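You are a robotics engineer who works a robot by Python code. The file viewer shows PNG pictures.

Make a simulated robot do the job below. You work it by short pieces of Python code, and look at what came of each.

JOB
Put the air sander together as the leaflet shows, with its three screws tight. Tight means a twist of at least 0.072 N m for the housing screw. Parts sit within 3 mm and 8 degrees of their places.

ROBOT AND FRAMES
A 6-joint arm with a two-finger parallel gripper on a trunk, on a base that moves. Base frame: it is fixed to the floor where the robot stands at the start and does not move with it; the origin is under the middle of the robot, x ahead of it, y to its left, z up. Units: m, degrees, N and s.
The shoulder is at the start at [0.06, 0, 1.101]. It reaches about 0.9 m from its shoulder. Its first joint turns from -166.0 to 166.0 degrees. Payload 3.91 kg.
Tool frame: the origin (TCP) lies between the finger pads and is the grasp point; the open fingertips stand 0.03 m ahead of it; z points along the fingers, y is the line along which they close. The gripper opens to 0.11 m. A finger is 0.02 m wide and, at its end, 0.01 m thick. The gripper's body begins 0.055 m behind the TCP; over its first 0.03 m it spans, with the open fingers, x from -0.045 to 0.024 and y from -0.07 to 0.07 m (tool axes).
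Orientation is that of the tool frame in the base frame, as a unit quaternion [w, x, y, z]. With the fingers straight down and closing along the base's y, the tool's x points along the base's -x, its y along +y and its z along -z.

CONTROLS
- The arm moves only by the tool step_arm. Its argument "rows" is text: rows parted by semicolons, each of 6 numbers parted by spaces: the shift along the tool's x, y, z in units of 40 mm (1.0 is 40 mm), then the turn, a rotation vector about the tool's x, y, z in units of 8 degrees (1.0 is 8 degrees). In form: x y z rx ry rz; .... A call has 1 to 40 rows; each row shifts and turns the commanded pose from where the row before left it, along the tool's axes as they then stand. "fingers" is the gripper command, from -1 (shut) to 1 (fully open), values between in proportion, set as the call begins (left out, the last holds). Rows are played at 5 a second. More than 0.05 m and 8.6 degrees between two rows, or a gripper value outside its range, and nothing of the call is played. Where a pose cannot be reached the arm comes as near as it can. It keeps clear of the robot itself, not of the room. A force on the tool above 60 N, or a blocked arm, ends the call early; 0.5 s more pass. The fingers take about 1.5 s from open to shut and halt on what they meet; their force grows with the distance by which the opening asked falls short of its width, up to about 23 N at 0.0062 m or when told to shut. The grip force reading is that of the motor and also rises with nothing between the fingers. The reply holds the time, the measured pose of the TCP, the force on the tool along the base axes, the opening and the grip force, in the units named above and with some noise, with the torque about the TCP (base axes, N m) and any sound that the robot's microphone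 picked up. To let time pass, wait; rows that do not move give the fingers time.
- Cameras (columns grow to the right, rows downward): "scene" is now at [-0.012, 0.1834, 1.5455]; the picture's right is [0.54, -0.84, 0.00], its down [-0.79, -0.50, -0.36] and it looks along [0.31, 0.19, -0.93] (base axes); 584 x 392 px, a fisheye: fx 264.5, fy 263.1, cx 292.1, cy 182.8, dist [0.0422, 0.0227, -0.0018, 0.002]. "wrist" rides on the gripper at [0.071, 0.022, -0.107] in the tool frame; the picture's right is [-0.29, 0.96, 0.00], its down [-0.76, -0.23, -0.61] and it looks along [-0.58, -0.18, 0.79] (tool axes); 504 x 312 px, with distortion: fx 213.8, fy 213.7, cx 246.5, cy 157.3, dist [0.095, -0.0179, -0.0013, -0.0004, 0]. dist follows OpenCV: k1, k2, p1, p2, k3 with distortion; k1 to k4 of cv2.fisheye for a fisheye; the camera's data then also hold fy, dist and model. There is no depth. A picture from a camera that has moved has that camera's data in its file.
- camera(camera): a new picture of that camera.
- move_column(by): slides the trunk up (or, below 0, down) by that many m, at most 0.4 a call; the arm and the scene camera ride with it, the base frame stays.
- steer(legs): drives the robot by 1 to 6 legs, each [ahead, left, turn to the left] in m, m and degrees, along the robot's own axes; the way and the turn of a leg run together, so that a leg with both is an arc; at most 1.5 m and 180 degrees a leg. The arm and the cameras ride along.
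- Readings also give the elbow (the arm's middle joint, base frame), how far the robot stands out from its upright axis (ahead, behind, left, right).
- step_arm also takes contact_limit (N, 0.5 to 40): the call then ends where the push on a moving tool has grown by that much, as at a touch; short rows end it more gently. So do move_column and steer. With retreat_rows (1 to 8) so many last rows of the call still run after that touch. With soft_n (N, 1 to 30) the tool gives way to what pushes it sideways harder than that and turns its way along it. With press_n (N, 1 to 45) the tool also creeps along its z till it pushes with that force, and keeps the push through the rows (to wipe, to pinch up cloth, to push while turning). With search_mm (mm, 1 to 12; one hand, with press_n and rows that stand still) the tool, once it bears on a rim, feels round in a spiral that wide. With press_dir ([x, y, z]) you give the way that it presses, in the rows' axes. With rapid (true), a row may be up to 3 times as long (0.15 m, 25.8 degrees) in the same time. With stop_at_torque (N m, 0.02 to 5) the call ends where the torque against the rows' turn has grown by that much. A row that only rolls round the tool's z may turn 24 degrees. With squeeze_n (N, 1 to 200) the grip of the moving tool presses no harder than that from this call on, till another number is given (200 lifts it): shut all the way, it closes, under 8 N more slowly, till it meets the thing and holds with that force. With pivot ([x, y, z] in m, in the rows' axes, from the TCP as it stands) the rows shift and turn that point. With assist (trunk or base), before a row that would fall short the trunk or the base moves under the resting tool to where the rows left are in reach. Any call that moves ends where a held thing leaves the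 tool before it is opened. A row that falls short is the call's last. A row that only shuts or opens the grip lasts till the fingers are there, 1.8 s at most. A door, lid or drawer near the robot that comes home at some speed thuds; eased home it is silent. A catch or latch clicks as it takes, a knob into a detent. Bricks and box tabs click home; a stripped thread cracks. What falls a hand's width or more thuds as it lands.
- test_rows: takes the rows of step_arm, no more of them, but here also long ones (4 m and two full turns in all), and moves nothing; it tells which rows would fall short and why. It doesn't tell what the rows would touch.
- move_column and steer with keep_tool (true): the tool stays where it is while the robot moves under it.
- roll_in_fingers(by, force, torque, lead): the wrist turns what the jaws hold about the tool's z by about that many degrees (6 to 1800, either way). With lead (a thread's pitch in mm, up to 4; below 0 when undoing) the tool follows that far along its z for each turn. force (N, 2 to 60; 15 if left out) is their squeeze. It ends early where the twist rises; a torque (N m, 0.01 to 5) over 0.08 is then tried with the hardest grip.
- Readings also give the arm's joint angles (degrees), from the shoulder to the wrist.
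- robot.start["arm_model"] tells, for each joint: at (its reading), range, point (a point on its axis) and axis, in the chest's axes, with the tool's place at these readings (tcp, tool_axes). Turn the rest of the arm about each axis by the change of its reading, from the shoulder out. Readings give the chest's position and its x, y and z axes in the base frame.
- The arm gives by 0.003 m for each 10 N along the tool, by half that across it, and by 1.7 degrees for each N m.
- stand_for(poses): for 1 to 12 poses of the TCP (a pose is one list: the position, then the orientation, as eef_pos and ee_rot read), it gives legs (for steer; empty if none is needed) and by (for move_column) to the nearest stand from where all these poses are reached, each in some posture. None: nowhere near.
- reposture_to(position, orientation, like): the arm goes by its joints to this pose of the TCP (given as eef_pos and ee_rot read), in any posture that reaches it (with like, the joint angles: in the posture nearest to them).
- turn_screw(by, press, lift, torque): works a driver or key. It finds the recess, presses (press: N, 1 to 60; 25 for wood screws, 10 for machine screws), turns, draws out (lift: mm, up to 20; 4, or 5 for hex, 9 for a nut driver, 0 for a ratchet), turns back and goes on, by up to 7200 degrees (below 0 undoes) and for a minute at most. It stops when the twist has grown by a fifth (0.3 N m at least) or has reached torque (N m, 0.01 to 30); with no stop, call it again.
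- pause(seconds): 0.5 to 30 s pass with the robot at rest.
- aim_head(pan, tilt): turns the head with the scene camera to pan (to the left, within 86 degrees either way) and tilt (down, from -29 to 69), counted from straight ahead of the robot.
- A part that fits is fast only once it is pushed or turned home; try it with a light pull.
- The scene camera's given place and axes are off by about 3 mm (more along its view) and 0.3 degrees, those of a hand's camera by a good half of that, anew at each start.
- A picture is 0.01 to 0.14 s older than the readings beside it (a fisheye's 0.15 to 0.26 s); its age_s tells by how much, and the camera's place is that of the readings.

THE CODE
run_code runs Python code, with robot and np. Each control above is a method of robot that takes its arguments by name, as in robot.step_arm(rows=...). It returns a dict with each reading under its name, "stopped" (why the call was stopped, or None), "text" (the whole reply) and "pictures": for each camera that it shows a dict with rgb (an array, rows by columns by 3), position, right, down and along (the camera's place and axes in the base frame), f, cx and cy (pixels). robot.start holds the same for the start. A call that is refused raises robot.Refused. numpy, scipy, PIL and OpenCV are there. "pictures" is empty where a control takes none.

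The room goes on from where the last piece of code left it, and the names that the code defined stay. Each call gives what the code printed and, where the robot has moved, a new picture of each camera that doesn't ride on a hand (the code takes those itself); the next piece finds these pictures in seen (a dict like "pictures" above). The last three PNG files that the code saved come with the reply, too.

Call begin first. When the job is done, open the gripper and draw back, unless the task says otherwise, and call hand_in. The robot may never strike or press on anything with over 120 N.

Request:
begin()

```text
The code runs in /workdir/runs/start0.
clock: 0.0
eef_pos: [0.4648, -0.0401, 1.1544]
ee_rot: [0.0, -0.001, 1.0, 0.0]
wrist_force: [0.2, 0.1, 0.6]
moment: [0.02, 0.02, 0.0]
grip_width: 0.11
gripper_force: 0.1
joint angles: [5.6, 17.9, 0.0, 83.7, 0.0, 78.3, -5.7]
elbow: [0.1449, -0.0118, 1.4583]
trunk travel left (down, up): [-0.541, 0.049]
robot x, y, heading: [0.0013, 0.0029, -0.2]
stands out: [0.51, 0.296, 0.296, 0.296]
chest position: [0.0015, 0.0016, 1.1017]
chest axes: [[1.0, 0.0, -0.0005], [0.0, 1.0, -0.0004], [0.0005, 0.0004, 1.0]]
head pan, tilt: [32.4, 68.8]
at 0 s; pictures: scene
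```

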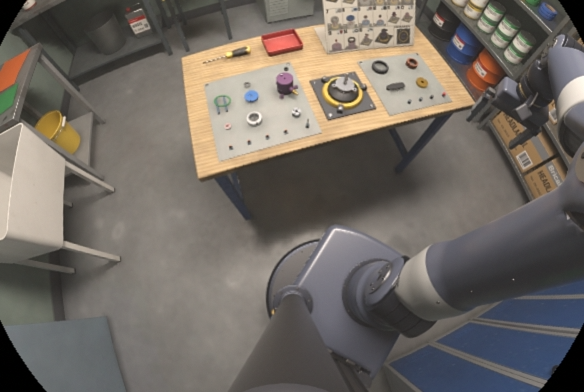

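```python
import json, cv2
from PIL import Image
print({k:(v if k not in('pictures',) else {c:{kk:vv for kk,vv in d.items() if kk!='rgb'} for c,d in v.items()}) for k,v in robot.start.items()})
def save(img,name,s=1,box=None):
    im=Image.fromarray(np.asarray(img).astype(np.uint8))
    if box: im=im.crop(box)
    if s!=1: im=im.resize((int(im.width*s),int(im.height*s)),Image.LANCZOS)
    im.save(name)
r=robot.camera(camera='scene'); p=r['pictures']['scene']
save(p['rgb'],'a.png',4,(170,0,490,190))
r=robot.camera(camera='wrist'); p=r['pictures']['wrist']
print({k:v for k,v in p.items() if k!='rgb'})
save(p['rgb'],'b.png',2)
```

```text
{'stopped': None, 'text': 'clock: 0.0\neef_pos: [0.4648, -0.0401, 1.1544]\nee_rot: [0.0, -0.001, 1.0, 0.0]\nwrist_force: [0.2, 0.1, 0.6]\nmoment: [0.02, 0.02, 0.0]\ngrip_width: 0.11\ngripper_force: 0.1\njoint angles: [5.6, 17.9, 0.0, 83.7, 0.0, 78.3, -5.7]\nelbow: [0.1449, -0.0118, 1.4583]\ntrunk travel left (down, up): [-0.541, 0.049]\nrobot x, y, heading: [0.0013, 0.0029, -0.2]\nstands out: [0.51, 0.296, 0.296, 0.296]\nchest position: [0.0015, 0.0016, 1.1017]\nchest axes: [[1.0, 0.0, -0.0005], [0.0, 1.0, -0.0004], [0.0005, 0.0004, 1.0]]\nhead pan, tilt: [32.4, 68.8]', 'clock': 0.0, 'eef_pos': [0.4648, -0.0401, 1.1544], 'ee_rot': [0.0, -0.001, 1.0, 0.0], 'wrist_force': [0.2, 0.1, 0.6], 'moment': [0.02, 0.02, 0.0], 'grip_width': 0.11, 'gripper_force': 0.1, 'joint angles': [5.6, 17.9, 0.0, 83.7, 0.0, 78.3, -5.7], 'elbow': [0.1449, -0.0118, 1.4583], 'trunk travel left (down, up)': [-0.541, 0.049], 'robot x, y, heading': [0.0013, 0.0029, -0.2], 'stands out': [0.51, 0.296, 0.296, 0.296], 'chest position': [0.0015, 0.0016, 1.1017], 'chest axes': [[1.0, 0.0, -0.0005], [0.0, 1.0, -0.0004], [0.0005, 0.0004, 1.0]], 'head pan, tilt': [32.4, 68.8],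 'pictures': {'scene': {'position': array([-0.012 ,  0.1834,  1.5455]), 'right': array([ 5.353e-01, -8.446e-01,  1.000e-04]), 'down': array([-0.7874, -0.4991, -0.3618]), 'along': array([ 0.3056,  0.1936, -0.9323]), 'f': 264.5, 'cx': 292.1, 'cy': 182.8, 'fy': 263.1, 'dist': array([ 0.0422,  0.0227, -0.0018,  0.002 ]), 'model': 'fisheye', 'age_s': 0.182}, 'wrist': {'position': array([ 0.3937, -0.0171,  1.2604]), 'right': array([0.2899, 0.9571, 0.0013]), 'down': array([ 0.7598, -0.231 ,  0.6078]), 'along': array([ 0.5821, -0.1753, -0.794 ]), 'f': 213.8, 'cx': 246.5, 'cy': 157.3, 'fy': 213.7, 'dist': array([ 0.095 , -0.0179, -0.0013, -0.0004,  0.    ]), 'model': 'radial', 'age_s': 0.029}}, 'arm_model': {'at': [5.61, 17.93, 0.0, 83.69, 0.04, 78.35, -5.71], 'range': [[-164.0, 164.0], [-84.0, 118.0], [0.0, 0.0], [2.0, 152.0], [-164.0, 164.0], [-115.0, 115.0], [-172.0, 172.0]], 'point': [[0.0595, -0.0004, -0.1654], [0.0594, -0.0004, 0.0002], [0.0928, -0.0038, 0.1041], [0.1424, -0.0087, 0.3558], [0.2412, -0.0184, 0.3048], [0.4639, -0.0403, 0.2589], [0.464, -0.0402, 0.1889]], 'axis': [[0.0005, 0.0004, -1.0], [0.0978, 0.9952, 0.0004], [0.0, 0.0, 0.0], [0.0978, 0.9952, 0.0004], [0.9749, -0.0958, -0.2009], [0.098, 0.9952, 0.0011], [0.0012, 0.001, -1.0]], 'slides': [False, False, False, False, False, False, False], 'tcp': [0.4642, -0.0401, 0.0539], 'tool_axes': [[-1.0, -0.0015, -0.0012], [-0.0015, 1.0, 0.001], [0.0012, 0.001, -1.0]]}}
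{'position': array([ 0.3937, -0.0171,  1.2604]), 'right': array([0.2899, 0.9571, 0.0013]), 'down': array([ 0.7598, -0.231 ,  0.6078]), 'along': array([ 0.5821, -0.1753, -0.794 ]), 'f': 213.8, 'cx': 246.5, 'cy': 157.3, 'fy': 213.7, 'dist': array([ 0.095 , -0.0179, -0.0013, -0.0004,  0.    ]), 'model': 'radial', 'age_s': 0.029}
at 0 s; pictures: a.png, b.png
```

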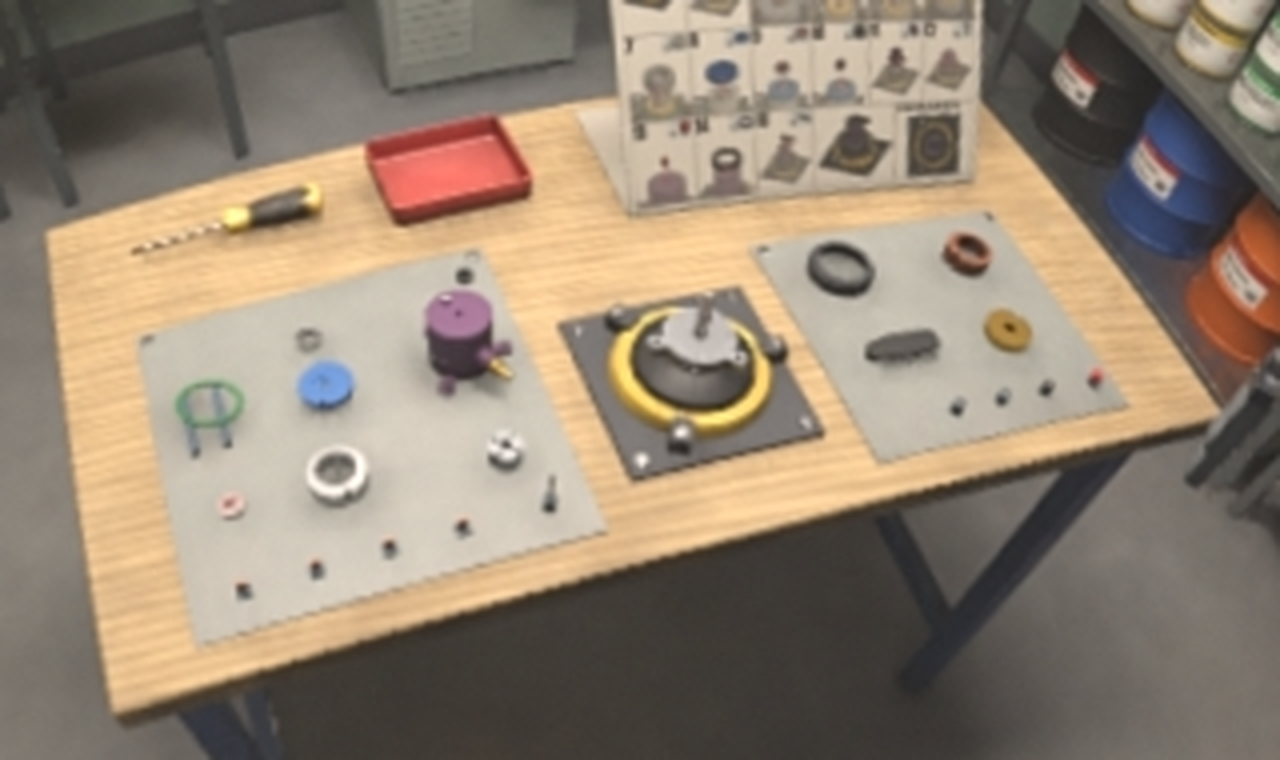

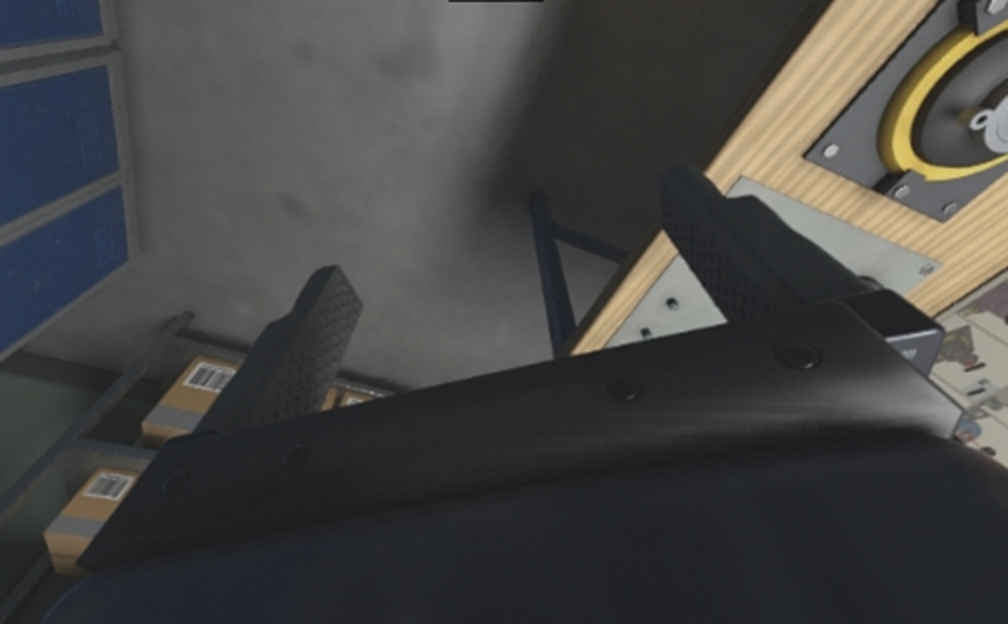

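```python
from scipy.spatial.transform import Rotation as Rot
import time
np.set_printoptions(precision=4,suppress=True,linewidth=160)
def camR(p): return np.array([p['right'],p['down'],p['along']]).T
def Kmat(p): return np.array([[p['f'],0,p['cx']],[0,p.get('fy',p['f']),p['cy']],[0,0,1.]])
def ray(p,uv):
    pts=np.array(uv,float).reshape(-1,1,2)
    if p['model']=='fisheye':
        n=cv2.fisheye.undistortPoints(pts,Kmat(p),np.array(p['dist'],float).reshape(4,1))
    else:
        n=cv2.undistortPointsIter(pts,Kmat(p),np.array(p['dist'],float),None,None,(cv2.TERM_CRITERIA_COUNT|cv2.TERM_CRITERIA_EPS,50,1e-9))
    n=n.reshape(-1,2); d=np.c_[n,np.ones(len(n))]@camR(p).T
    d/=np.linalg.norm(d,axis=1,keepdims=True)
    return d[0] if np.ndim(uv)==1 else d
def proj(p,X):
    X=np.array(X,float); one=X.ndim==1
    c=(X.reshape(-1,3)-p['position'])@np.linalg.inv(camR(p)).T
    if p['model']=='fisheye':
        r=np.hypot(c[:,0],c[:,1]); th=np.arctan2(r,c[:,2]); k=p['dist']
        td=th*(1+k[0]*th**2+k[1]*th**4+k[2]*th**6+k[3]*th**8)
        x=c[:,0]/np.maximum(r,1e-12)*td; y=c[:,1]/np.maximum(r,1e-12)*td
    else:
        x0=c[:,0]/c[:,2]; y0=c[:,1]/c[:,2]; r2=x0**2+y0**2; k1,k2,p1,p2,k3=p['dist']
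        r2c=np.minimum(r2,4.0)
        f=1+k1*r2c+k2*r2c**2+k3*r2c**3
        x=x0*f+2*p1*x0*y0+p2*(r2+2*x0**2); y=y0*f+p1*(r2+2*y0**2)+2*p2*x0*y0
        x=np.where(c[:,2]>1e-4,x,1e3)
    uv=np.c_[p['f']*x+p['cx'],p['fy']*y+p['cy']]
    return uv[0] if one else uv
def onz(p,uv,z):
    d=ray(p,uv); o=np.array(p['position'])
    if d.ndim==1: return o+d*(z-o[2])/d[2]
    return o+d*((z-o[2])/d[:,2])[:,None]
def tri(obs):
    A=np.zeros((3,3));b=np.zeros(3)
    for p,uv in obs:
        d=ray(p,uv);M=np.eye(3)-np.outer(d,d);A+=M;b+=M@p['position']
    X=np.linalg.solve(A,b)
    return X,[np.round(np.linalg.norm(proj(p,X)-uv),2) for p,uv in obs]
S0=robot.start['pictures']['scene'];W0=robot.start['pictures']['wrist']
def sc(u,v): return np.array([170+(u+.5)/4-.5,(v+.5)/4-.5])
X,e=tri([(S0,sc(822,435)),(W0,(403,78.5))]);print(X,e)
X,e=tri([(S0,sc(883,461)),(W0,(370,88.5))]);print(X,e)
X,e=tri([(S0,sc(763,250)),(W0,(463.5,134.5))]);print(X,e)
z=X[2]
for n,uv in dict(FL=(117,714),FR=(1215,412),BL=(48,232),jig=(700,370),leafL=(634,212),leafR=(974,180),tray=(450,170),drv=(270,208),tip=(135,250)).items(): print(n,onz(S0,sc(*uv),z))
```

```text
[0.6258 0.2389 0.8116] [np.float64(0.26), np.float64(0.49)]
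[0.6257 0.1793 0.8171] [np.float64(0.81), np.float64(1.44)]
[0.8086 0.3819 0.8133] [np.float64(0.9), np.float64(1.75)]
FL [0.0864 0.5881 0.8133]
FR [ 0.9281 -0.1043  0.8133]
BL [0.4606 1.0373 0.8133]
jig [0.6287 0.3643 0.8133]
leafL [0.7872 0.5168 0.8133]
leafR [1.089  0.2341 0.8133]
tray [0.7417 0.7104 0.8133]
drv [0.5981 0.8375 0.8133]
tip [0.4822 0.9243 0.8133]
at 0 s; pictures: none, as the robot has not moved
```

```python
for n,uv in dict(locker=(392,362),locker2=(500,290),shelf=(530,195),shelf2=(495,130),legFR=(397,171),legFL=(247,218),chair=(120,259)).items(): print(n,onz(S0,uv,0))
r=robot.aim_head(pan=40,tilt=45);print(r['text'])
p=robot.camera(camera='scene')['pictures']['scene'];S1=p
save(p['rgb'],'a.png',2)
r=robot.aim_head(pan=-50,tilt=55)
p=robot.camera(camera='scene')['pictures']['scene'];S2=p
save(p['rgb'],'b.png',2)
```

```text
locker [-0.1354 -0.574   0.    ]
locker2 [ 0.586  -1.0849  0.    ]
shelf [ 1.4181 -1.1478  0.    ]
shelf2 [ 1.816  -0.6836  0.    ]
legFR [ 0.9424 -0.043   0.    ]
legFL [0.1553 0.6116 0.    ]
chair [-0.5517  1.1609  0.    ]
clock: 1.3
eef_pos: [0.4645, -0.0402, 1.154]
ee_rot: [0.0, -0.001, 1.0, 0.0]
wrist_force: [-1.2, -0.6, 1.4]
moment: [-0.01, -0.03, 0.02]
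grip_width: 0.11
gripper_force: 0.1
joint angles: [5.6, 17.9, 0.0, 83.8, 0.0, 78.3, -5.7]
elbow: [0.1449, -0.0118, 1.4583]
trunk travel left (down, up): [-0.541, 0.049]
robot x, y, heading: [0.0013, 0.0029, -0.2]
stands out: [0.51, 0.296, 0.296, 0.296]
chest position: [0.0015, 0.0016, 1.1017]
chest axes: [[1.0, 0.0, -0.0005], [0.0, 1.0, -0.0004], [0.0005, 0.0004, 1.0]]
head pan, tilt: [39.9, 45.0]
at 3 s; pictures: scene, a.png, b.png
```

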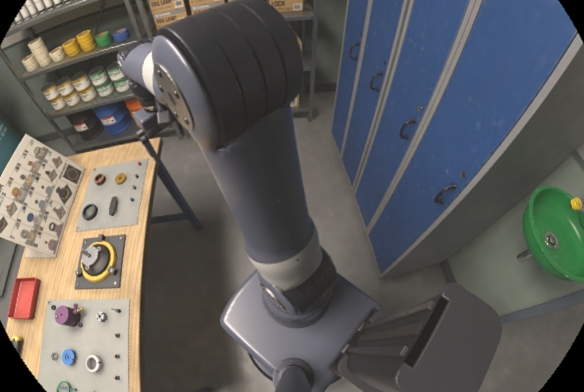

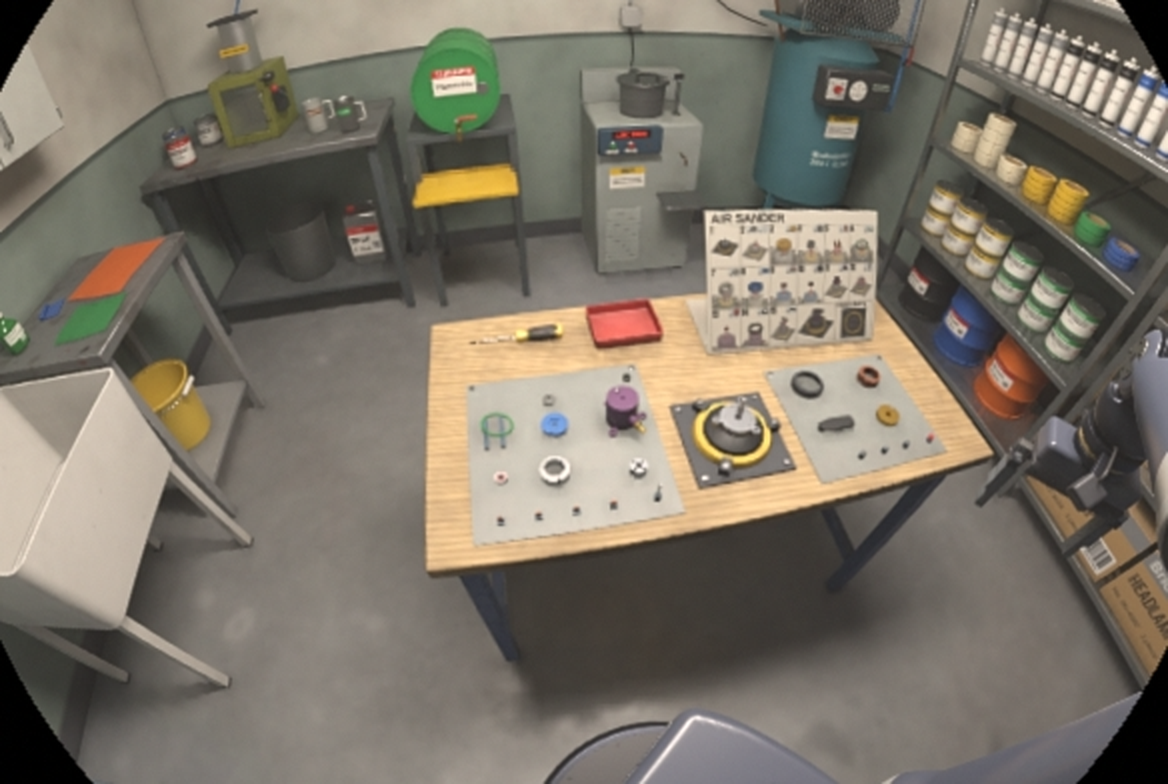

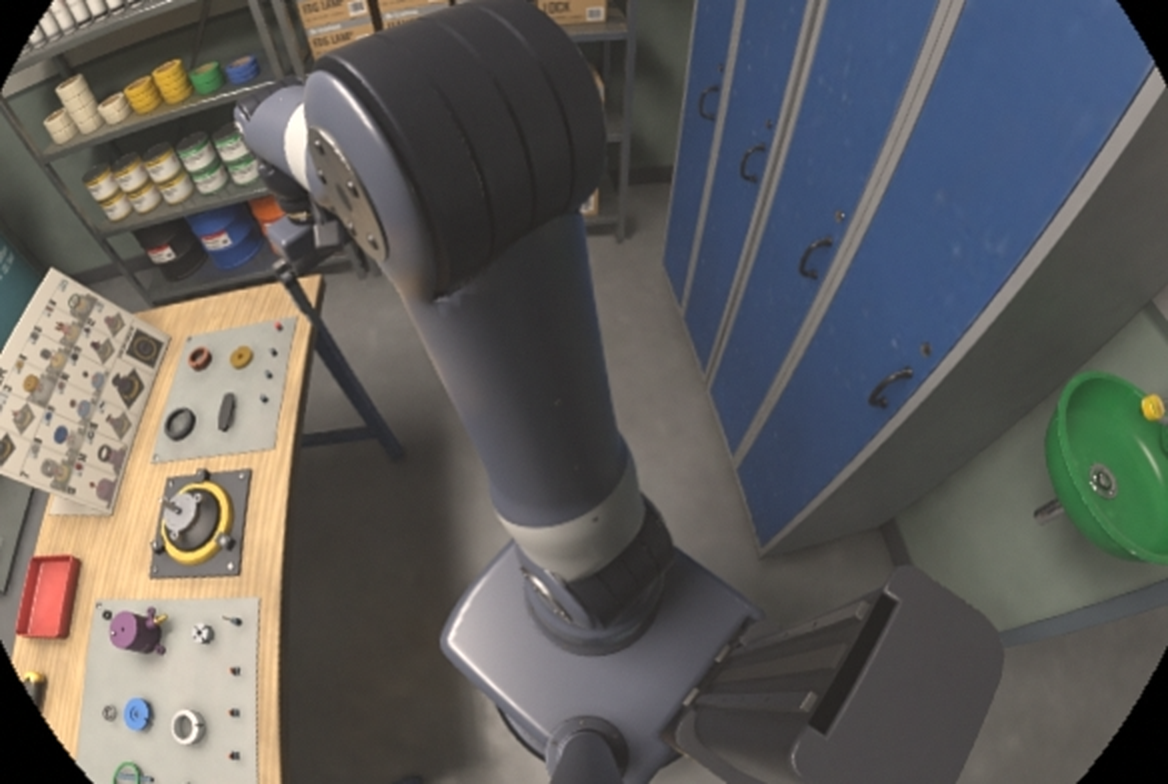

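```python
r=robot.steer(legs=[[0,0,50.8],[0.0,-0.36,0],[0.2,0,0]]);print(r['text'])
r=robot.aim_head(pan=-15,tilt=50)
p=robot.camera(camera='scene')['pictures']['scene'];S3=p
save(p['rgb'],'a.png',2)
p=robot.camera(camera='wrist')['pictures']['wrist'];W3=p
save(p['rgb'],'b.png',2)
```

```text
clock: 9.2
eef_pos: [0.7313, 0.2696, 1.1542]
ee_rot: [0.0, -0.433, 0.901, 0.001]
wrist_force: [0.2, 0.5, 0.8]
moment: [-0.02, 0.02, 0.01]
grip_width: 0.11
gripper_force: 0.1
joint angles: [5.6, 17.8, 0.0, 83.8, 0.0, 78.4, -5.7]
elbow: [0.5049, 0.0388, 1.456]
trunk travel left (down, up): [-0.541, 0.049]
robot x, y, heading: [0.4073, -0.0649, 51.2]
stands out: [0.509, 0.296, 0.296, 0.296]
chest position: [0.4103, -0.068, 1.1013]
chest axes: [[0.6244, 0.7811, 0.0001], [-0.7811, 0.6244, -0.0004], [-0.0003, 0.0002, 1.0]]
head pan, tilt: [-49.9, 55.0]
at 11 s; pictures: scene, a.png, b.png
```

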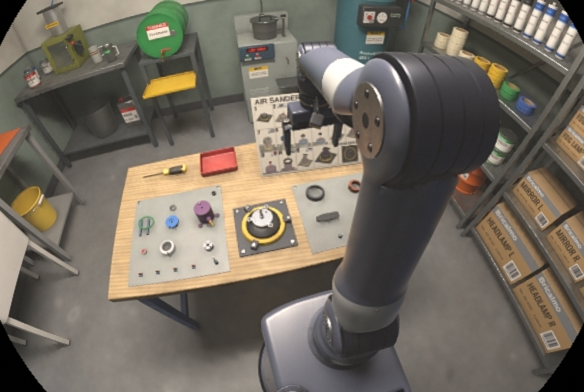

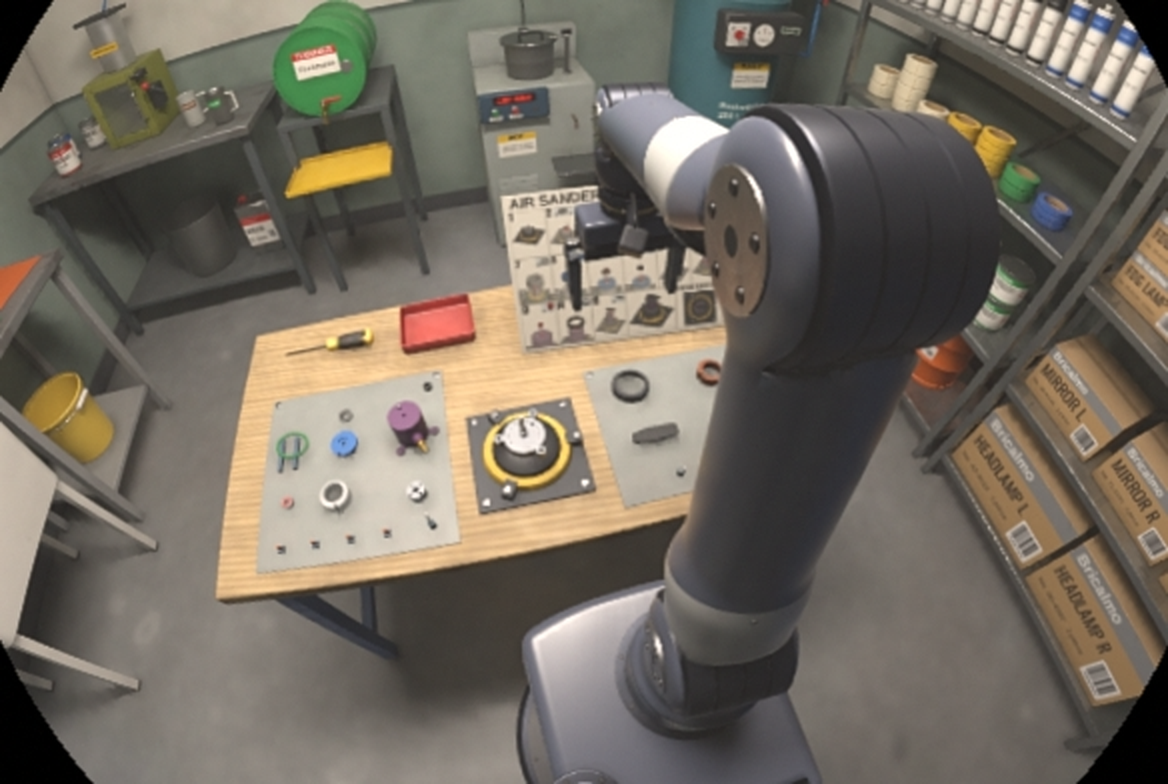

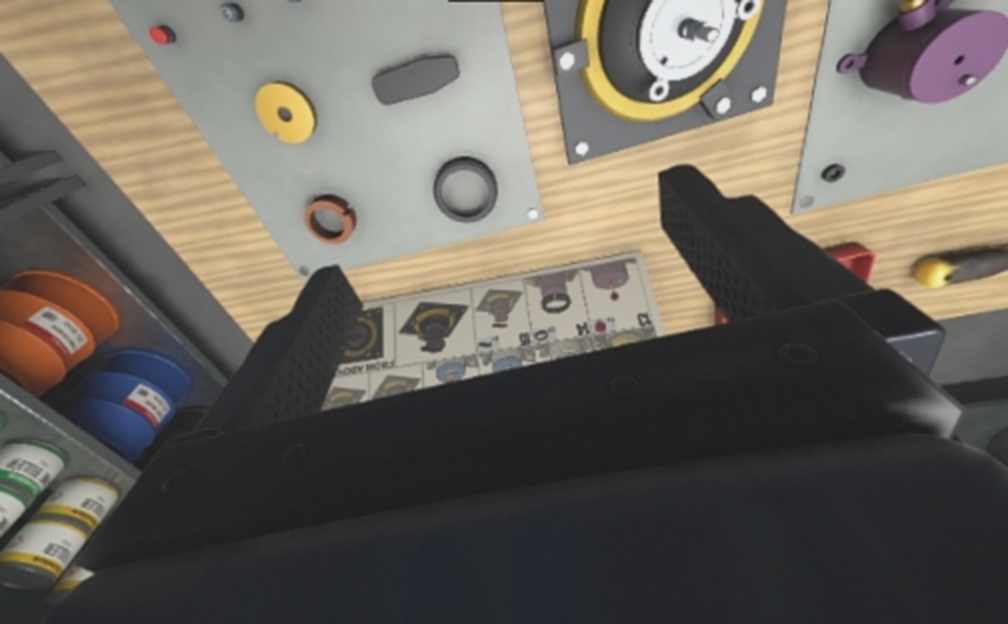

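```python
h=lambda u,v,s=2:np.array([(u+.5)/s-.5,(v+.5)/s-.5])
BL,e=tri([(S1,h(711,351)),(S3,h(526,349)),(W3,h(640,251))]);print(BL,e)
TL,e=tri([(S1,h(705,210)),(S3,h(501,196))]);print(TL,e)
BR,e=tri([(S1,h(873,338)),(S2,h(168,335))]);print(BR,e)
TR,e=tri([(S1,h(878,211)),(S2,h(52,270))]);print(TR,e)
BR=onz(S1,h(873,338),BL[2]);print(BR)
# table frame
a=np.radians(50.6);U=np.array([np.cos(a),np.sin(a),0]);V=np.array([-np.sin(a),np.cos(a),0]);Z=np.array([0,0,1.])
TM=np.array([U,V,Z]).T
def T(X): return np.array(X)@TM
def B(X): return np.array(X)@TM.T
for q in (BL,TL,BR,TR): print(T(q))
def q2R(q): return Rot.from_quat([q[1],q[2],q[3],q[0]]).as_matrix()
def R2q(R):
    x,y,z,w=Rot.from_matrix(R).as_quat();return [w,x,y,z]
last=r
def state():
    r=robot.camera(camera='wrist'); return r
rr=state();print(rr.keys()); print(rr['text'])
```

```text
[0.7769 0.5054 0.8306] [np.float64(1.09), np.float64(1.36), np.float64(2.53)]
[0.8811 0.625  1.0746] [np.float64(0.57), np.float64(0.64)]
[1.1608 0.2341 0.7643] [np.float64(0.75), np.float64(0.8)]
[1.2163 0.3414 1.0542] [np.float64(2.08), np.float64(2.35)]
[1.0721 0.2314 0.8306]
[ 0.8837 -0.2796  0.8306]
[ 1.0422 -0.2841  1.0746]
[ 0.8594 -0.6816  0.8306]
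[ 1.0358 -0.7232  1.0542]
dict_keys(['stopped', 'text', 'taken', 'pictures'])
taken
at 11 s; pictures: none, as the robot has not moved
```

```python
ST={}
def upd(r):
    ST['r']=r; ST['p']=np.array(r['eef_pos']); ST['R']=q2R(r['ee_rot']); return r
def rd(s=0.5): return upd(robot.pause(seconds=s))
def short(r=None):
    r=r or ST['r']
    R=q2R(r['ee_rot'])
    print('t',r['clock'],'TCP(T)',T(r['eef_pos']),'z',T(R[:,2]).round(3),'x',T(R[:,0]).round(3),'F',T(r['wrist_force']).round(1),'M',T(r['moment']).round(2),'w',r['grip_width'],'gf',r['gripper_force'],'J',r['joint angles'],'STOP' if r['stopped'] else '',r['stopped'] or '')
    ex=[l for l in r['text'].split('\n') if not any(l.startswith(k) for k in ('clock','eef_pos','ee_rot','wrist_force','moment','grip_width','gripper_force','joint angles','elbow','trunk travel','robot x','stands out','chest ','head pan'))]
    if ex: print('   >>',' | '.join(ex))
def mkrows(p0,R0,p1,R1,step=0.04,ang=8.0,nmin=1):
    rv=Rot.from_matrix(R0.T@R1).as_rotvec()
    n=max(nmin,int(np.ceil(np.linalg.norm(p1-p0)/step-1e-9)),int(np.ceil(np.degrees(np.linalg.norm(rv))/ang-1e-9)))
    rows=[];R=R0
    for i in range(n):
        d=R.T@((p1-p0)/n)
        rows.append(np.r_[d/0.04,np.degrees(rv/n)/8]);R=R@Rot.from_rotvec(rv/n).as_matrix()
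    return rows
def fmt(rows): return '; '.join(' '.join('%.5f'%x for x in r) for r in rows)
def go(pT,RT=None,step=0.04,ang=8.0,test=True,v=True,**kw):
    """pT, RT in the table frame"""
    p1=B(pT);R1=ST['R'] if RT is None else TM@RT
    rows=mkrows(ST['p'],ST['R'],p1,R1,step,ang)
    if test and len(rows)<=40 and len(rows)>1:
        t=robot.test_rows(rows=fmt(rows)); ST['t']=t
        if 'short' in t['text'] and not t['text'].lower().startswith(('all','no row','every')):
            print('TEST:',t['text']); raise RuntimeError('unreachable')
    for i in range(0,len(rows),40):
        r=upd(robot.step_arm(rows=fmt(rows[i:i+40]),**kw))
        if r['stopped']: break
    if v: short(r)
    return r
def Rdown(yaw=0,pitch=0,roll=0):
    """table frame; yaw about Z (deg); pitch>0 tips the fingers toward the tool's -x (forward at yaw 0)"""
    R0=np.array([[-1,0,0],[0,1,0],[0,0,-1.]])
    return Rot.from_euler('z',yaw,degrees=True).as_matrix()@Rot.from_euler('y',-pitch,degrees=True).as_matrix()@Rot.from_euler('x',roll,degrees=True).as_matrix()@R0
CAMO=np.array([0.071,0.022,-0.107])
def wp(): 
    p=robot.camera(camera='wrist')['pictures']['wrist']; p['tcp']=ST['p'].copy(); p['Rt']=ST['R'].copy(); return p
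def sp(): return robot.camera(camera='scene')['pictures']['scene']
rd();short()
RT=Rdown(0,48-6);print(RT)
cam=np.array([0.74,-0.49,1.08]);pT=cam-RT@CAMO;print(pT)
rows=mkrows(ST['p'],ST['R'],B(pT),TM@RT)
print(robot.test_rows(rows=fmt(rows)))
```

```text
t 11.2 TCP(T) [ 0.6752 -0.3921  1.1529] z [ 0.001  0.002 -1.   ] x [-1.    -0.013 -0.001] F [ 0.   0.8 -0.2] M [-0.01  0.   -0.02] w 0.11 gf 0.0 J [5.6, 17.9, 0.0, 83.7, 0.0, 78.4, -5.7]  
   >> mean force: [-0.21, -0.24, -0.19]
[[-0.7431  0.      0.6691]
 [ 0.      1.      0.    ]
 [-0.6691  0.     -0.7431]]
[ 0.8644 -0.512   1.048 ]
{'stopped': None, 'text': 'every row is in reach', 'every row is in reach': '', 'pictures': {}}
at 11 s; pictures: scene
```

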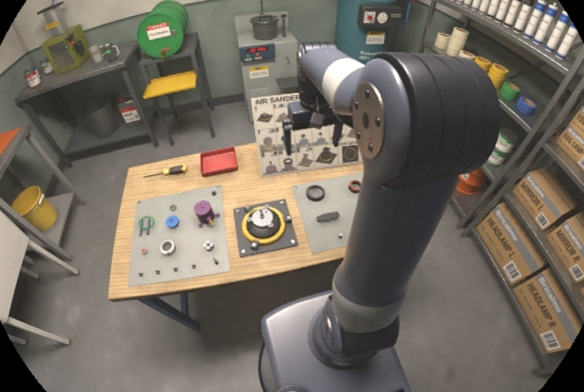

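```python
RT=Rdown(0,45)
go(np.array([0.72,-0.42,1.08])-RT@CAMO,RT)
L1=wp();save(L1['rgb'][::-1,::-1],'a.png',2.5)
go(np.array([0.72,-0.56,1.08])-RT@CAMO,RT)
L2=wp();save(L2['rgb'][::-1,::-1],'b.png',2.5)
```

```text
t 13.4 TCP(T) [ 0.8439 -0.4424  1.0561] z [ 0.703 -0.    -0.711] x [-0.711 -0.002 -0.703] F [-0.7 -0.3  0.5] M [-0.02 -0.04 -0.01] w 0.11 gf 0.0 J [11.8, 34.2, 0.0, 90.6, 35.5, 13.4, -42.9]  
   >> joints allow a turn about the tool's z of: [220.0, -130.0]
t 14.8 TCP(T) [ 0.8441 -0.5832  1.0551] z [ 0.708 -0.002 -0.706] x [-0.706 -0.004 -0.708] F [-0.3  0.9  0.2] M [-0.   -0.01  0.  ] w 0.11 gf 0.1 J [28.3, 40.0, 0.0, 81.0, 49.4, 25.5, -66.9]  
   >> joints allow a turn about the tool's z of: [240.0, -100.0]
at 15 s; pictures: scene, a.png, b.png
```

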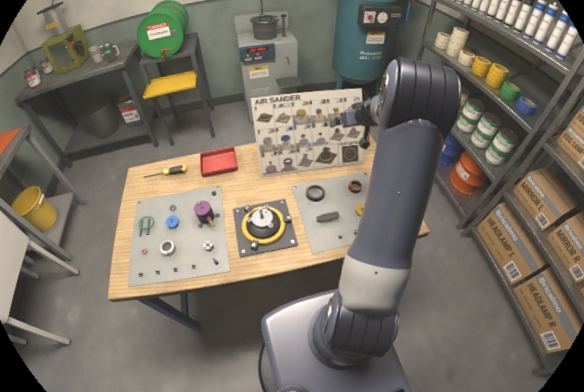

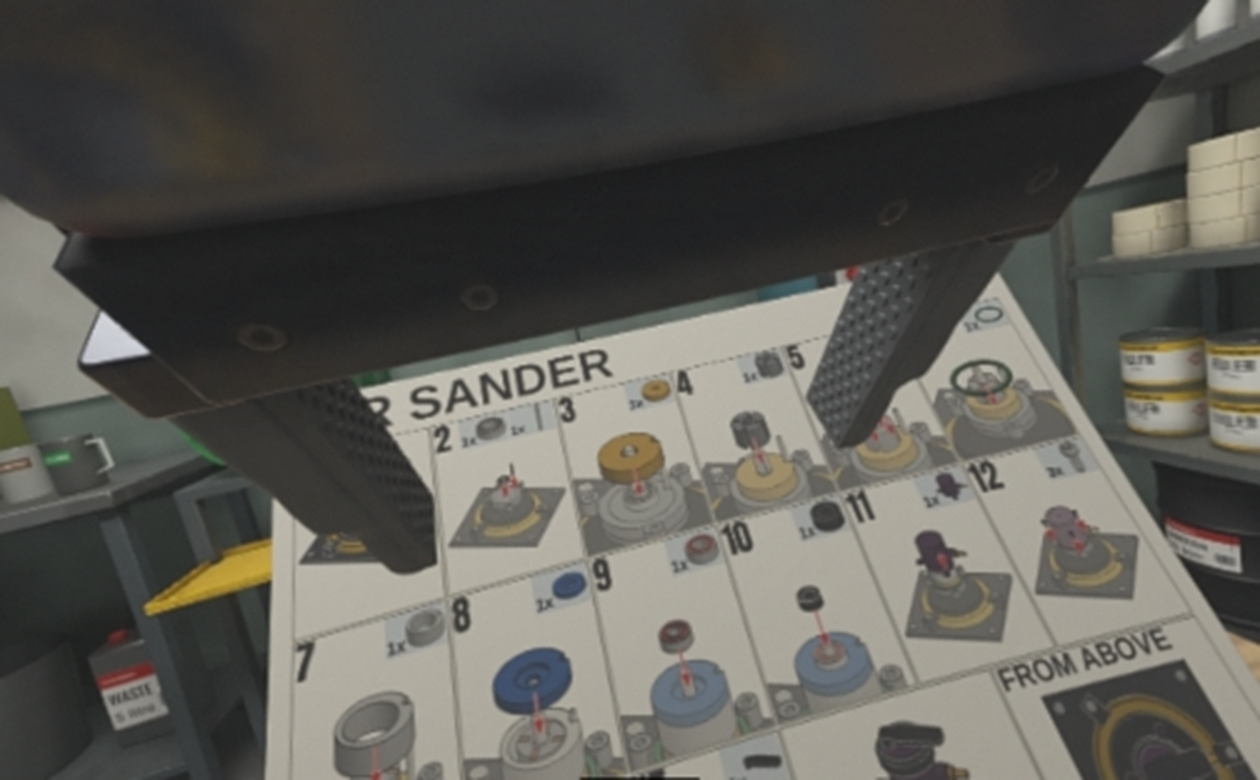

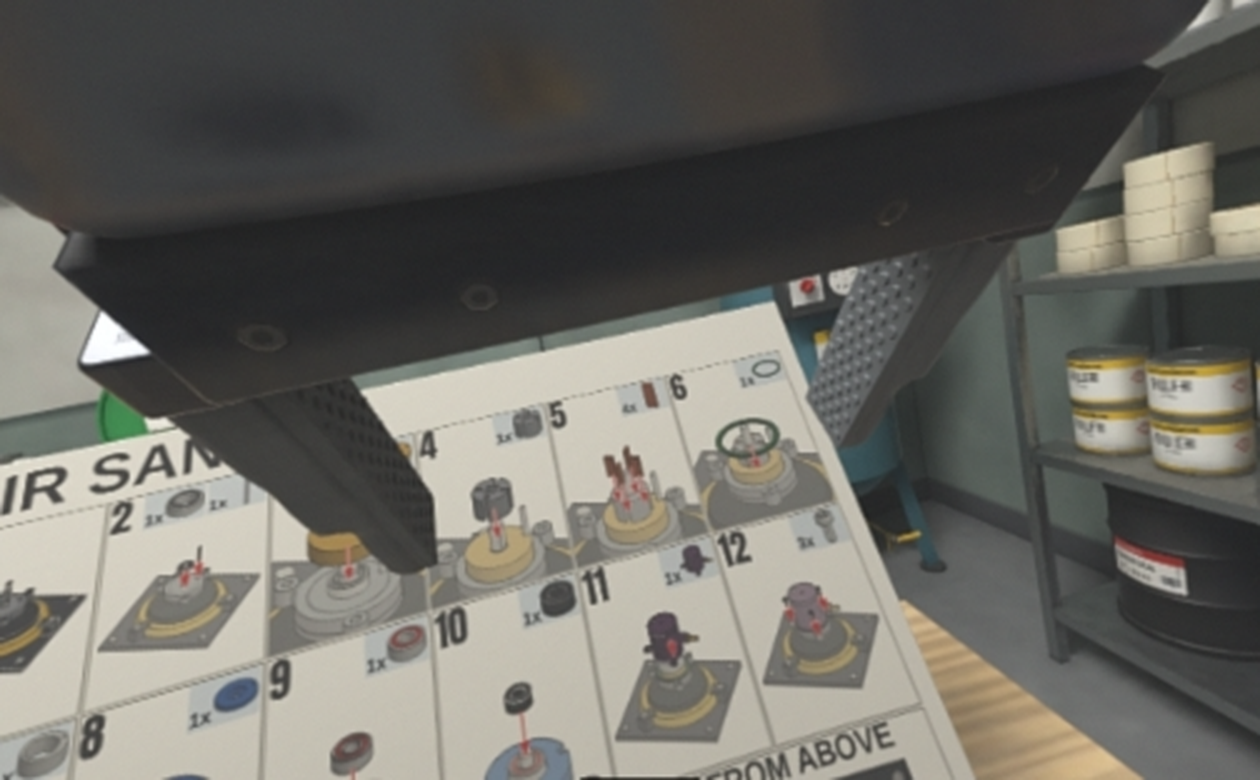

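```python
def match(p1,p2,s=3,mask=None):
    sift=cv2.SIFT_create(contrastThreshold=0.02)
    out=[]
    for p in (p1,p2):
        g=cv2.resize(cv2.cvtColor(p['rgb'],cv2.COLOR_RGB2GRAY),None,fx=s,fy=s,interpolation=cv2.INTER_CUBIC)
        out.append(sift.detectAndCompute(g,None))
    m=cv2.BFMatcher().knnMatch(out[0][1],out[1][1],k=2)
    pr=[((np.array(out[0][0][a.queryIdx].pt)+.5)/s-.5,(np.array(out[1][0][a.trainIdx].pt)+.5)/s-.5) for a,b in m if a.distance<0.75*b.distance]
    return pr
pr=match(L1,L2)
P=[]
for a,b in pr:
    if np.linalg.norm(a-b)<20: continue
    X,e=tri([(L1,a),(L2,b)])
    if max(e)<1: P.append(T(X))
P=np.array(P);P=P[(P[:,0]<1.15)&(P[:,0]>0.8)];print(len(P))
for it in range(4):
    c=P.mean(0);n=np.linalg.svd(P-c)[2][2];d=(P-c)@n;P=P[abs(d)<2.5*d.std()]
n*=np.sign(n[2]);print(c,n,d.std(),len(P))
LN=n;LC=c
LX=np.cross(Z,LN);LX/=np.linalg.norm(LX);LY=np.cross(LN,LX);print(LX,LY)
def rect(p,c,ex,ey,w,hh,ppm):
    xs=(np.arange(int(w*ppm))+.5)/ppm-w/2;ys=hh/2-(np.arange(int(hh*ppm))+.5)/ppm
    G=np.array(c)[None,None]+xs[None,:,None]*np.array(ex)+ys[:,None,None]*np.array(ey)
    uv=proj(p,B(G.reshape(-1,3))).reshape(len(ys),len(xs),2).astype(np.float32)
    return cv2.remap(p['rgb'],uv[...,0],uv[...,1],cv2.INTER_CUBIC)
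save(np.vstack([rect(L1,LC,LX,LY,.56,.36,2000),rect(L2,LC,LX,LY,.56,.36,2000)]),'a.png')
```

```text
312
[ 0.9625 -0.5476  0.9604] [-0.8604  0.0581  0.5062] 0.0007574296268176952 281
[-0.0674 -0.9977  0.    ] [ 0.5051 -0.0341  0.8624]
at 15 s; pictures: a.png
```

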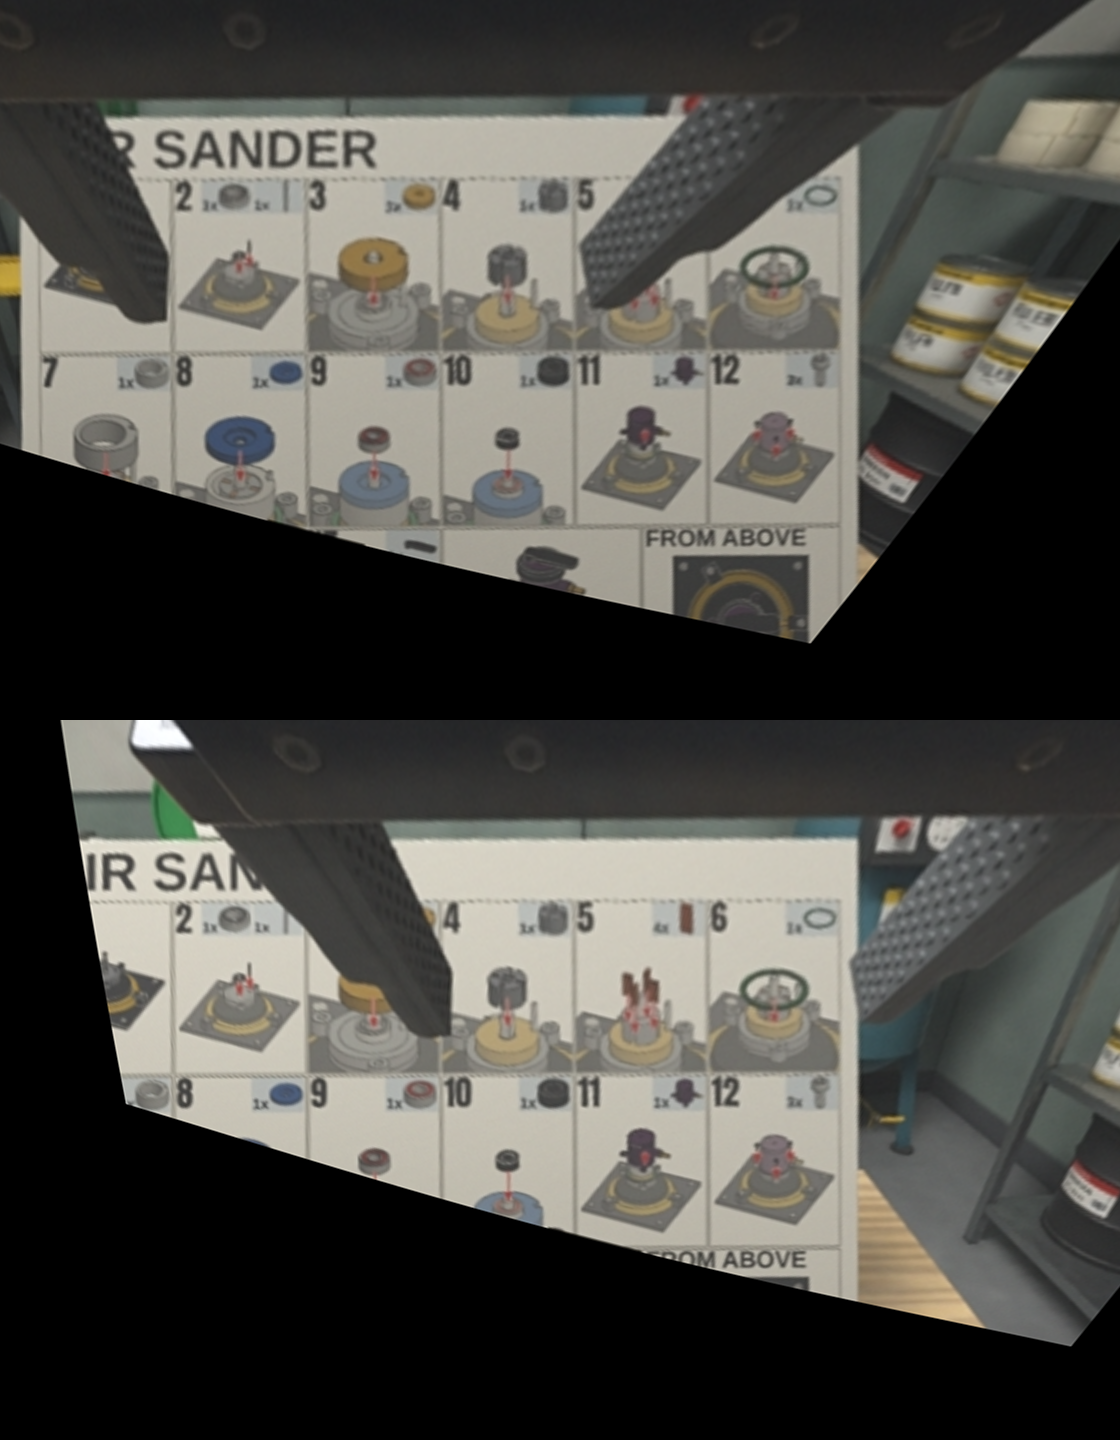

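```python
import datetime;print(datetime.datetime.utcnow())
def lpt(x,y): return LC+LX*x+LY*y
def lview(x,y,pitch=70,off=13,clear=0.02):
    RT=Rdown(-3.86,pitch)
    d=RT@np.array([-np.sin(np.radians(off)),0,np.cos(np.radians(off))])
    tip=RT@(np.array([0.01,0,0.03])-CAMO);tip2=RT@(np.array([-0.01,0,0.03])-CAMO)
    need=max(-tip@LN,-tip2@LN)+clear
    cam=lpt(x,y)-d*need/(-d@LN)
    return cam-RT@CAMO,RT
cols=[-0.2268,-0.160,-0.093,-0.0263,0.0403,0.1068];rowsY=[0.047,-0.039,-0.126]
LV={}
t0=time.time()
p,RT=lview(cols[5],rowsY[0]);go(p+LN*0.04,RT)
for i in range(5,-1,-1):
    p,RT=lview(cols[i],rowsY[0]);go(p,RT);LV[(0,i)]=wp()
print(time.time()-t0)
def pan(j,i,ppm=6000,w=0.07): return rect(LV[(j,i)],lpt(cols[i],rowsY[j]),LX,LY,w,0.09,ppm)
save(np.hstack([pan(0,i) for i in range(3)]),'a.png');save(np.hstack([pan(0,i) for i in range(3,6)]),'b.png')
```

```text
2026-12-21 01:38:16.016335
t 16.0 TCP(T) [ 0.9136 -0.672   1.0689] z [ 0.938 -0.064 -0.341] x [-0.339  0.032 -0.94 ] F [1.  1.1 0.7] M [ 0.    0.   -0.02] w 0.11 gf 0.1 J [34.4, 53.2, 0.0, 68.8, 107.3, 29.2, -120.2]  
   >> joints allow a turn about the tool's z of: [290.0, -50.0]
t 17.1 TCP(T) [ 0.9468 -0.6752  1.051 ] z [ 0.938 -0.06  -0.342] x [-0.342  0.02  -0.94 ] F [ 0.1  0.5 -0.8] M [ 0.   -0.04  0.01] w 0.11 gf 0.0 J [32.8, 58.8, 0.0, 61.0, 104.5, 27.5, -116.8]  
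   >> joints allow a turn about the tool's z of: [290.0, -50.0]
t 18.0 TCP(T) [ 0.9525 -0.6103  1.0485] z [ 0.936 -0.068 -0.345] x [-0.344  0.023 -0.939] F [-0.3 -0.1 -0.1] M [ 0.02 -0.02 -0.01] w 0.11 gf 0.1 J [26.5, 55.4, 0.0, 68.5, 120.4, 23.6, -130.4]  
   >> joints allow a turn about the tool's z of: [300.0, -40.0]
t 18.9 TCP(T) [ 0.9551 -0.5419  1.0498] z [ 0.939 -0.065 -0.337] x [-0.336  0.02  -0.942] F [-0.2  0.4  0.2] M [ 0.01  0.05 -0.01] w 0.11 gf 0.1 J [19.7, 52.5, 0.0, 74.4, 138.4, 21.7, -145.9]  
   >> joints allow a turn about the tool's z of: [320.0, -30.0]
t 19.7 TCP(T) [ 0.9608 -0.4765  1.0539] z [ 0.935 -0.064 -0.349] x [-0.348  0.023 -0.937] F [-0.4  0.6 -0.1] M [0.02 0.03 0.  ] w 0.11 gf 0.0 J [12.5, 50.8, 0.0, 77.0, 156.3, 18.9, -160.2]  
   >> joints allow a turn about the tool's z of: [330.0, -10.0]
TEST: would fall short: row 2 (row 2: joint 4 at its end (1 is at the shoulder); short by 0.035 m and 1.0 degrees; another posture of the arm reaches the last pose; with assist the robot looks for a place from which the rows are in reach)
Traceback (most recent call last):
  File "code9", line 16, in <module>
    p,RT=lview(cols[i],rowsY[0]);go(p,RT);LV[(0,i)]=wp()
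                                 ~~^^^^^^
  File "code6", line 28, in go
    print('TEST:',t['text']); raise RuntimeError('unreachable')
                              ^^^^^^^^^^^^^^^^^^^^^^^^^^^^^^^^^
RuntimeError: unreachable
at 20 s; pictures: scene
```

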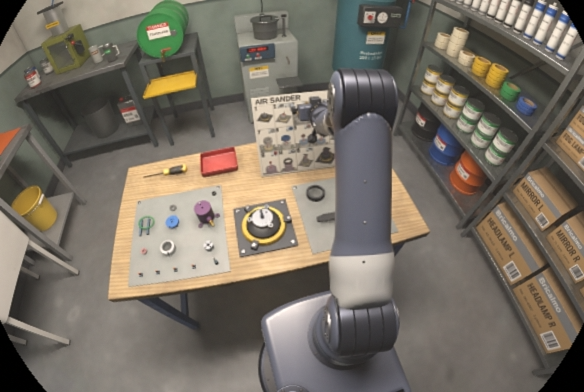

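```python
p,RT=lview(cols[2],rowsY[0]);go(p+LN*0.06)
p,RT=lview(cols[5],rowsY[0]);go(p+LN*0.06)
r=upd(robot.move_column(by=-0.17,keep_tool=True));short()
for i in (1,0):
    p,RT=lview(cols[i],rowsY[0]);go(p+LN*0.03,RT);go(p,RT);LV[(0,i)]=wp()
def pan(j,i,ppm=6000,w=0.07): return rect(LV[(j,i)],lpt(cols[i],rowsY[j]),LX,LY,w,0.09,ppm)
save(np.hstack([pan(0,i) for i in range(3)]),'a.png');save(np.hstack([pan(0,i) for i in range(3,6)]),'b.png')
```

```text
t 20.6 TCP(T) [ 0.9083 -0.4714  1.0787] z [ 0.936 -0.059 -0.347] x [-0.346  0.023 -0.938] F [-0.   0.5  0.2] M [0.   0.01 0.  ] w 0.11 gf 0.0 J [13.4, 42.0, 0.0, 88.4, 156.9, 21.6, -161.4]  
   >> joints allow a turn about the tool's z of: [330.0, -10.0]
t 22.3 TCP(T) [ 0.8948 -0.6736  1.0788] z [ 0.936 -0.062 -0.347] x [-0.347  0.023 -0.938] F [ 0.3  0.9 -0.3] M [-0.01  0.02 -0.03] w 0.11 gf 0.1 J [35.7, 50.4, 0.0, 72.1, 106.0, 30.4, -120.2]  
   >> joints allow a turn about the tool's z of: [290.0, -50.0]
t 25.3 TCP(T) [ 0.8942 -0.6722  1.0801] z [ 0.937 -0.06  -0.344] x [-0.344  0.023 -0.939] F [0.  0.4 0.1] M [-0.03 -0.01  0.01] w 0.11 gf 0.2 J [35.6, 38.2, 0.0, 61.6, 67.2, 31.7, -75.5]  
t 28.5 TCP(T) [ 0.9401 -0.4101  1.0619] z [ 0.939 -0.061 -0.337] x [-0.336  0.025 -0.941] F [ 0.3 -0.3  0.5] M [ 0.    0.   -0.01] w 0.11 gf 0.1 J [5.4, 32.6, 0.0, 75.8, 39.6, 1.5, -39.7]  
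   >> joints allow a turn about the tool's z of: [250.0, -170.0]
t 29.3 TCP(T) [ 0.9658 -0.4095  1.0492] z [ 0.94  -0.056 -0.337] x [-0.336  0.026 -0.942] F [-0.4 -0.2  0.3] M [ 0.01 -0.01 -0.02] w 0.11 gf 0.1 J [5.2, 37.0, 0.0, 71.3, 37.0, 1.5, -37.0]  
   >> joints allow a turn about the tool's z of: [210.0, -190.0]
TEST: would fall short: row 1, 2 (row 1: the arm can't take that pose from this posture; short by 0.032 m and 0.0 degrees; another posture of the arm reaches the last pose; with assist the robot looks for a place from which the rows are in reach)
Traceback (most recent call last):
  File "code10", line 6, in <module>
    p,RT=lview(cols[i],rowsY[0]);go(p+LN*0.03,RT);go(p,RT);LV[(0,i)]=wp()
                                 ~~^^^^^^^^^^^^^^
  File "code6", line 28, in go
    print('TEST:',t['text']); raise RuntimeError('unreachable')
                              ^^^^^^^^^^^^^^^^^^^^^^^^^^^^^^^^^
RuntimeError: unreachable
at 29 s; pictures: scene
```

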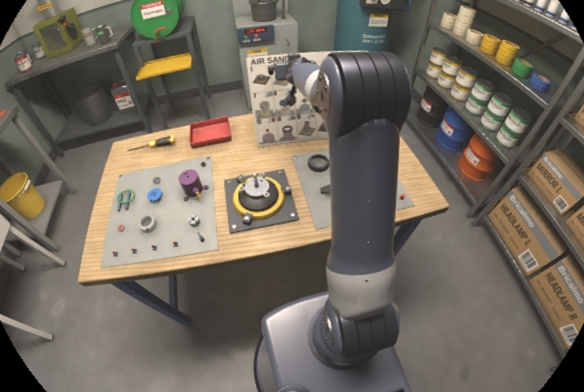

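```python
p,RT=lview(cols[1],rowsY[0]);go(p+LN*0.04)
p,RT=lview(cols[1],rowsY[0],pitch=52);go(p+LN*0.03,RT)
p,RT=lview(cols[0],rowsY[0],pitch=52);go(p,RT);LV[(0,0)]=wp()
def pan(j,i,ppm=6000,w=0.07): return rect(LV[(j,i)],lpt(cols[i],rowsY[j]),LX,LY,w,0.09,ppm)
save(np.hstack([pan(0,i) for i in range(3)]),'a.png');save(np.hstack([pan(0,i) for i in range(3,6)]),'b.png')
```

```text
t 30.2 TCP(T) [ 0.9303 -0.4062  1.0695] z [ 0.94  -0.056 -0.337] x [-0.336  0.026 -0.942] F [ 0.7 -0.7  0.5] M [-0.01 -0.03  0.01] w 0.11 gf 0.1 J [5.3, 30.5, 0.0, 77.6, 33.7, 1.7, -33.7]  
   >> joints allow a turn about the tool's z of: [240.0, -170.0]
t 31.4 TCP(T) [ 0.9453 -0.4091  1.0794] z [ 0.788 -0.053 -0.613] x [-0.612  0.038 -0.79 ] F [-0.3  0.2 -0.9] M [ 0.04  0.03 -0.01] w 0.11 gf 0.0 J [5.1, 34.8, 0.0, 59.5, 0.6, 33.5, -1.0]  
   >> joints allow a turn about the tool's z of: [170.0, -170.0]
t 32.3 TCP(T) [ 0.9772 -0.3407  1.0617] z [ 0.787 -0.055 -0.614] x [-0.613  0.044 -0.789] F [-0.7 -0.2 -0.4] M [ 0.01 -0.02 -0.01] w 0.11 gf 0.0 J [-2.2, 40.2, 0.0, 52.4, -9.3, 35.7, 11.8]  
   >> joints allow a turn about the tool's z of: [160.0, -180.0]
at 32 s; pictures: scene, a.png, b.png
```

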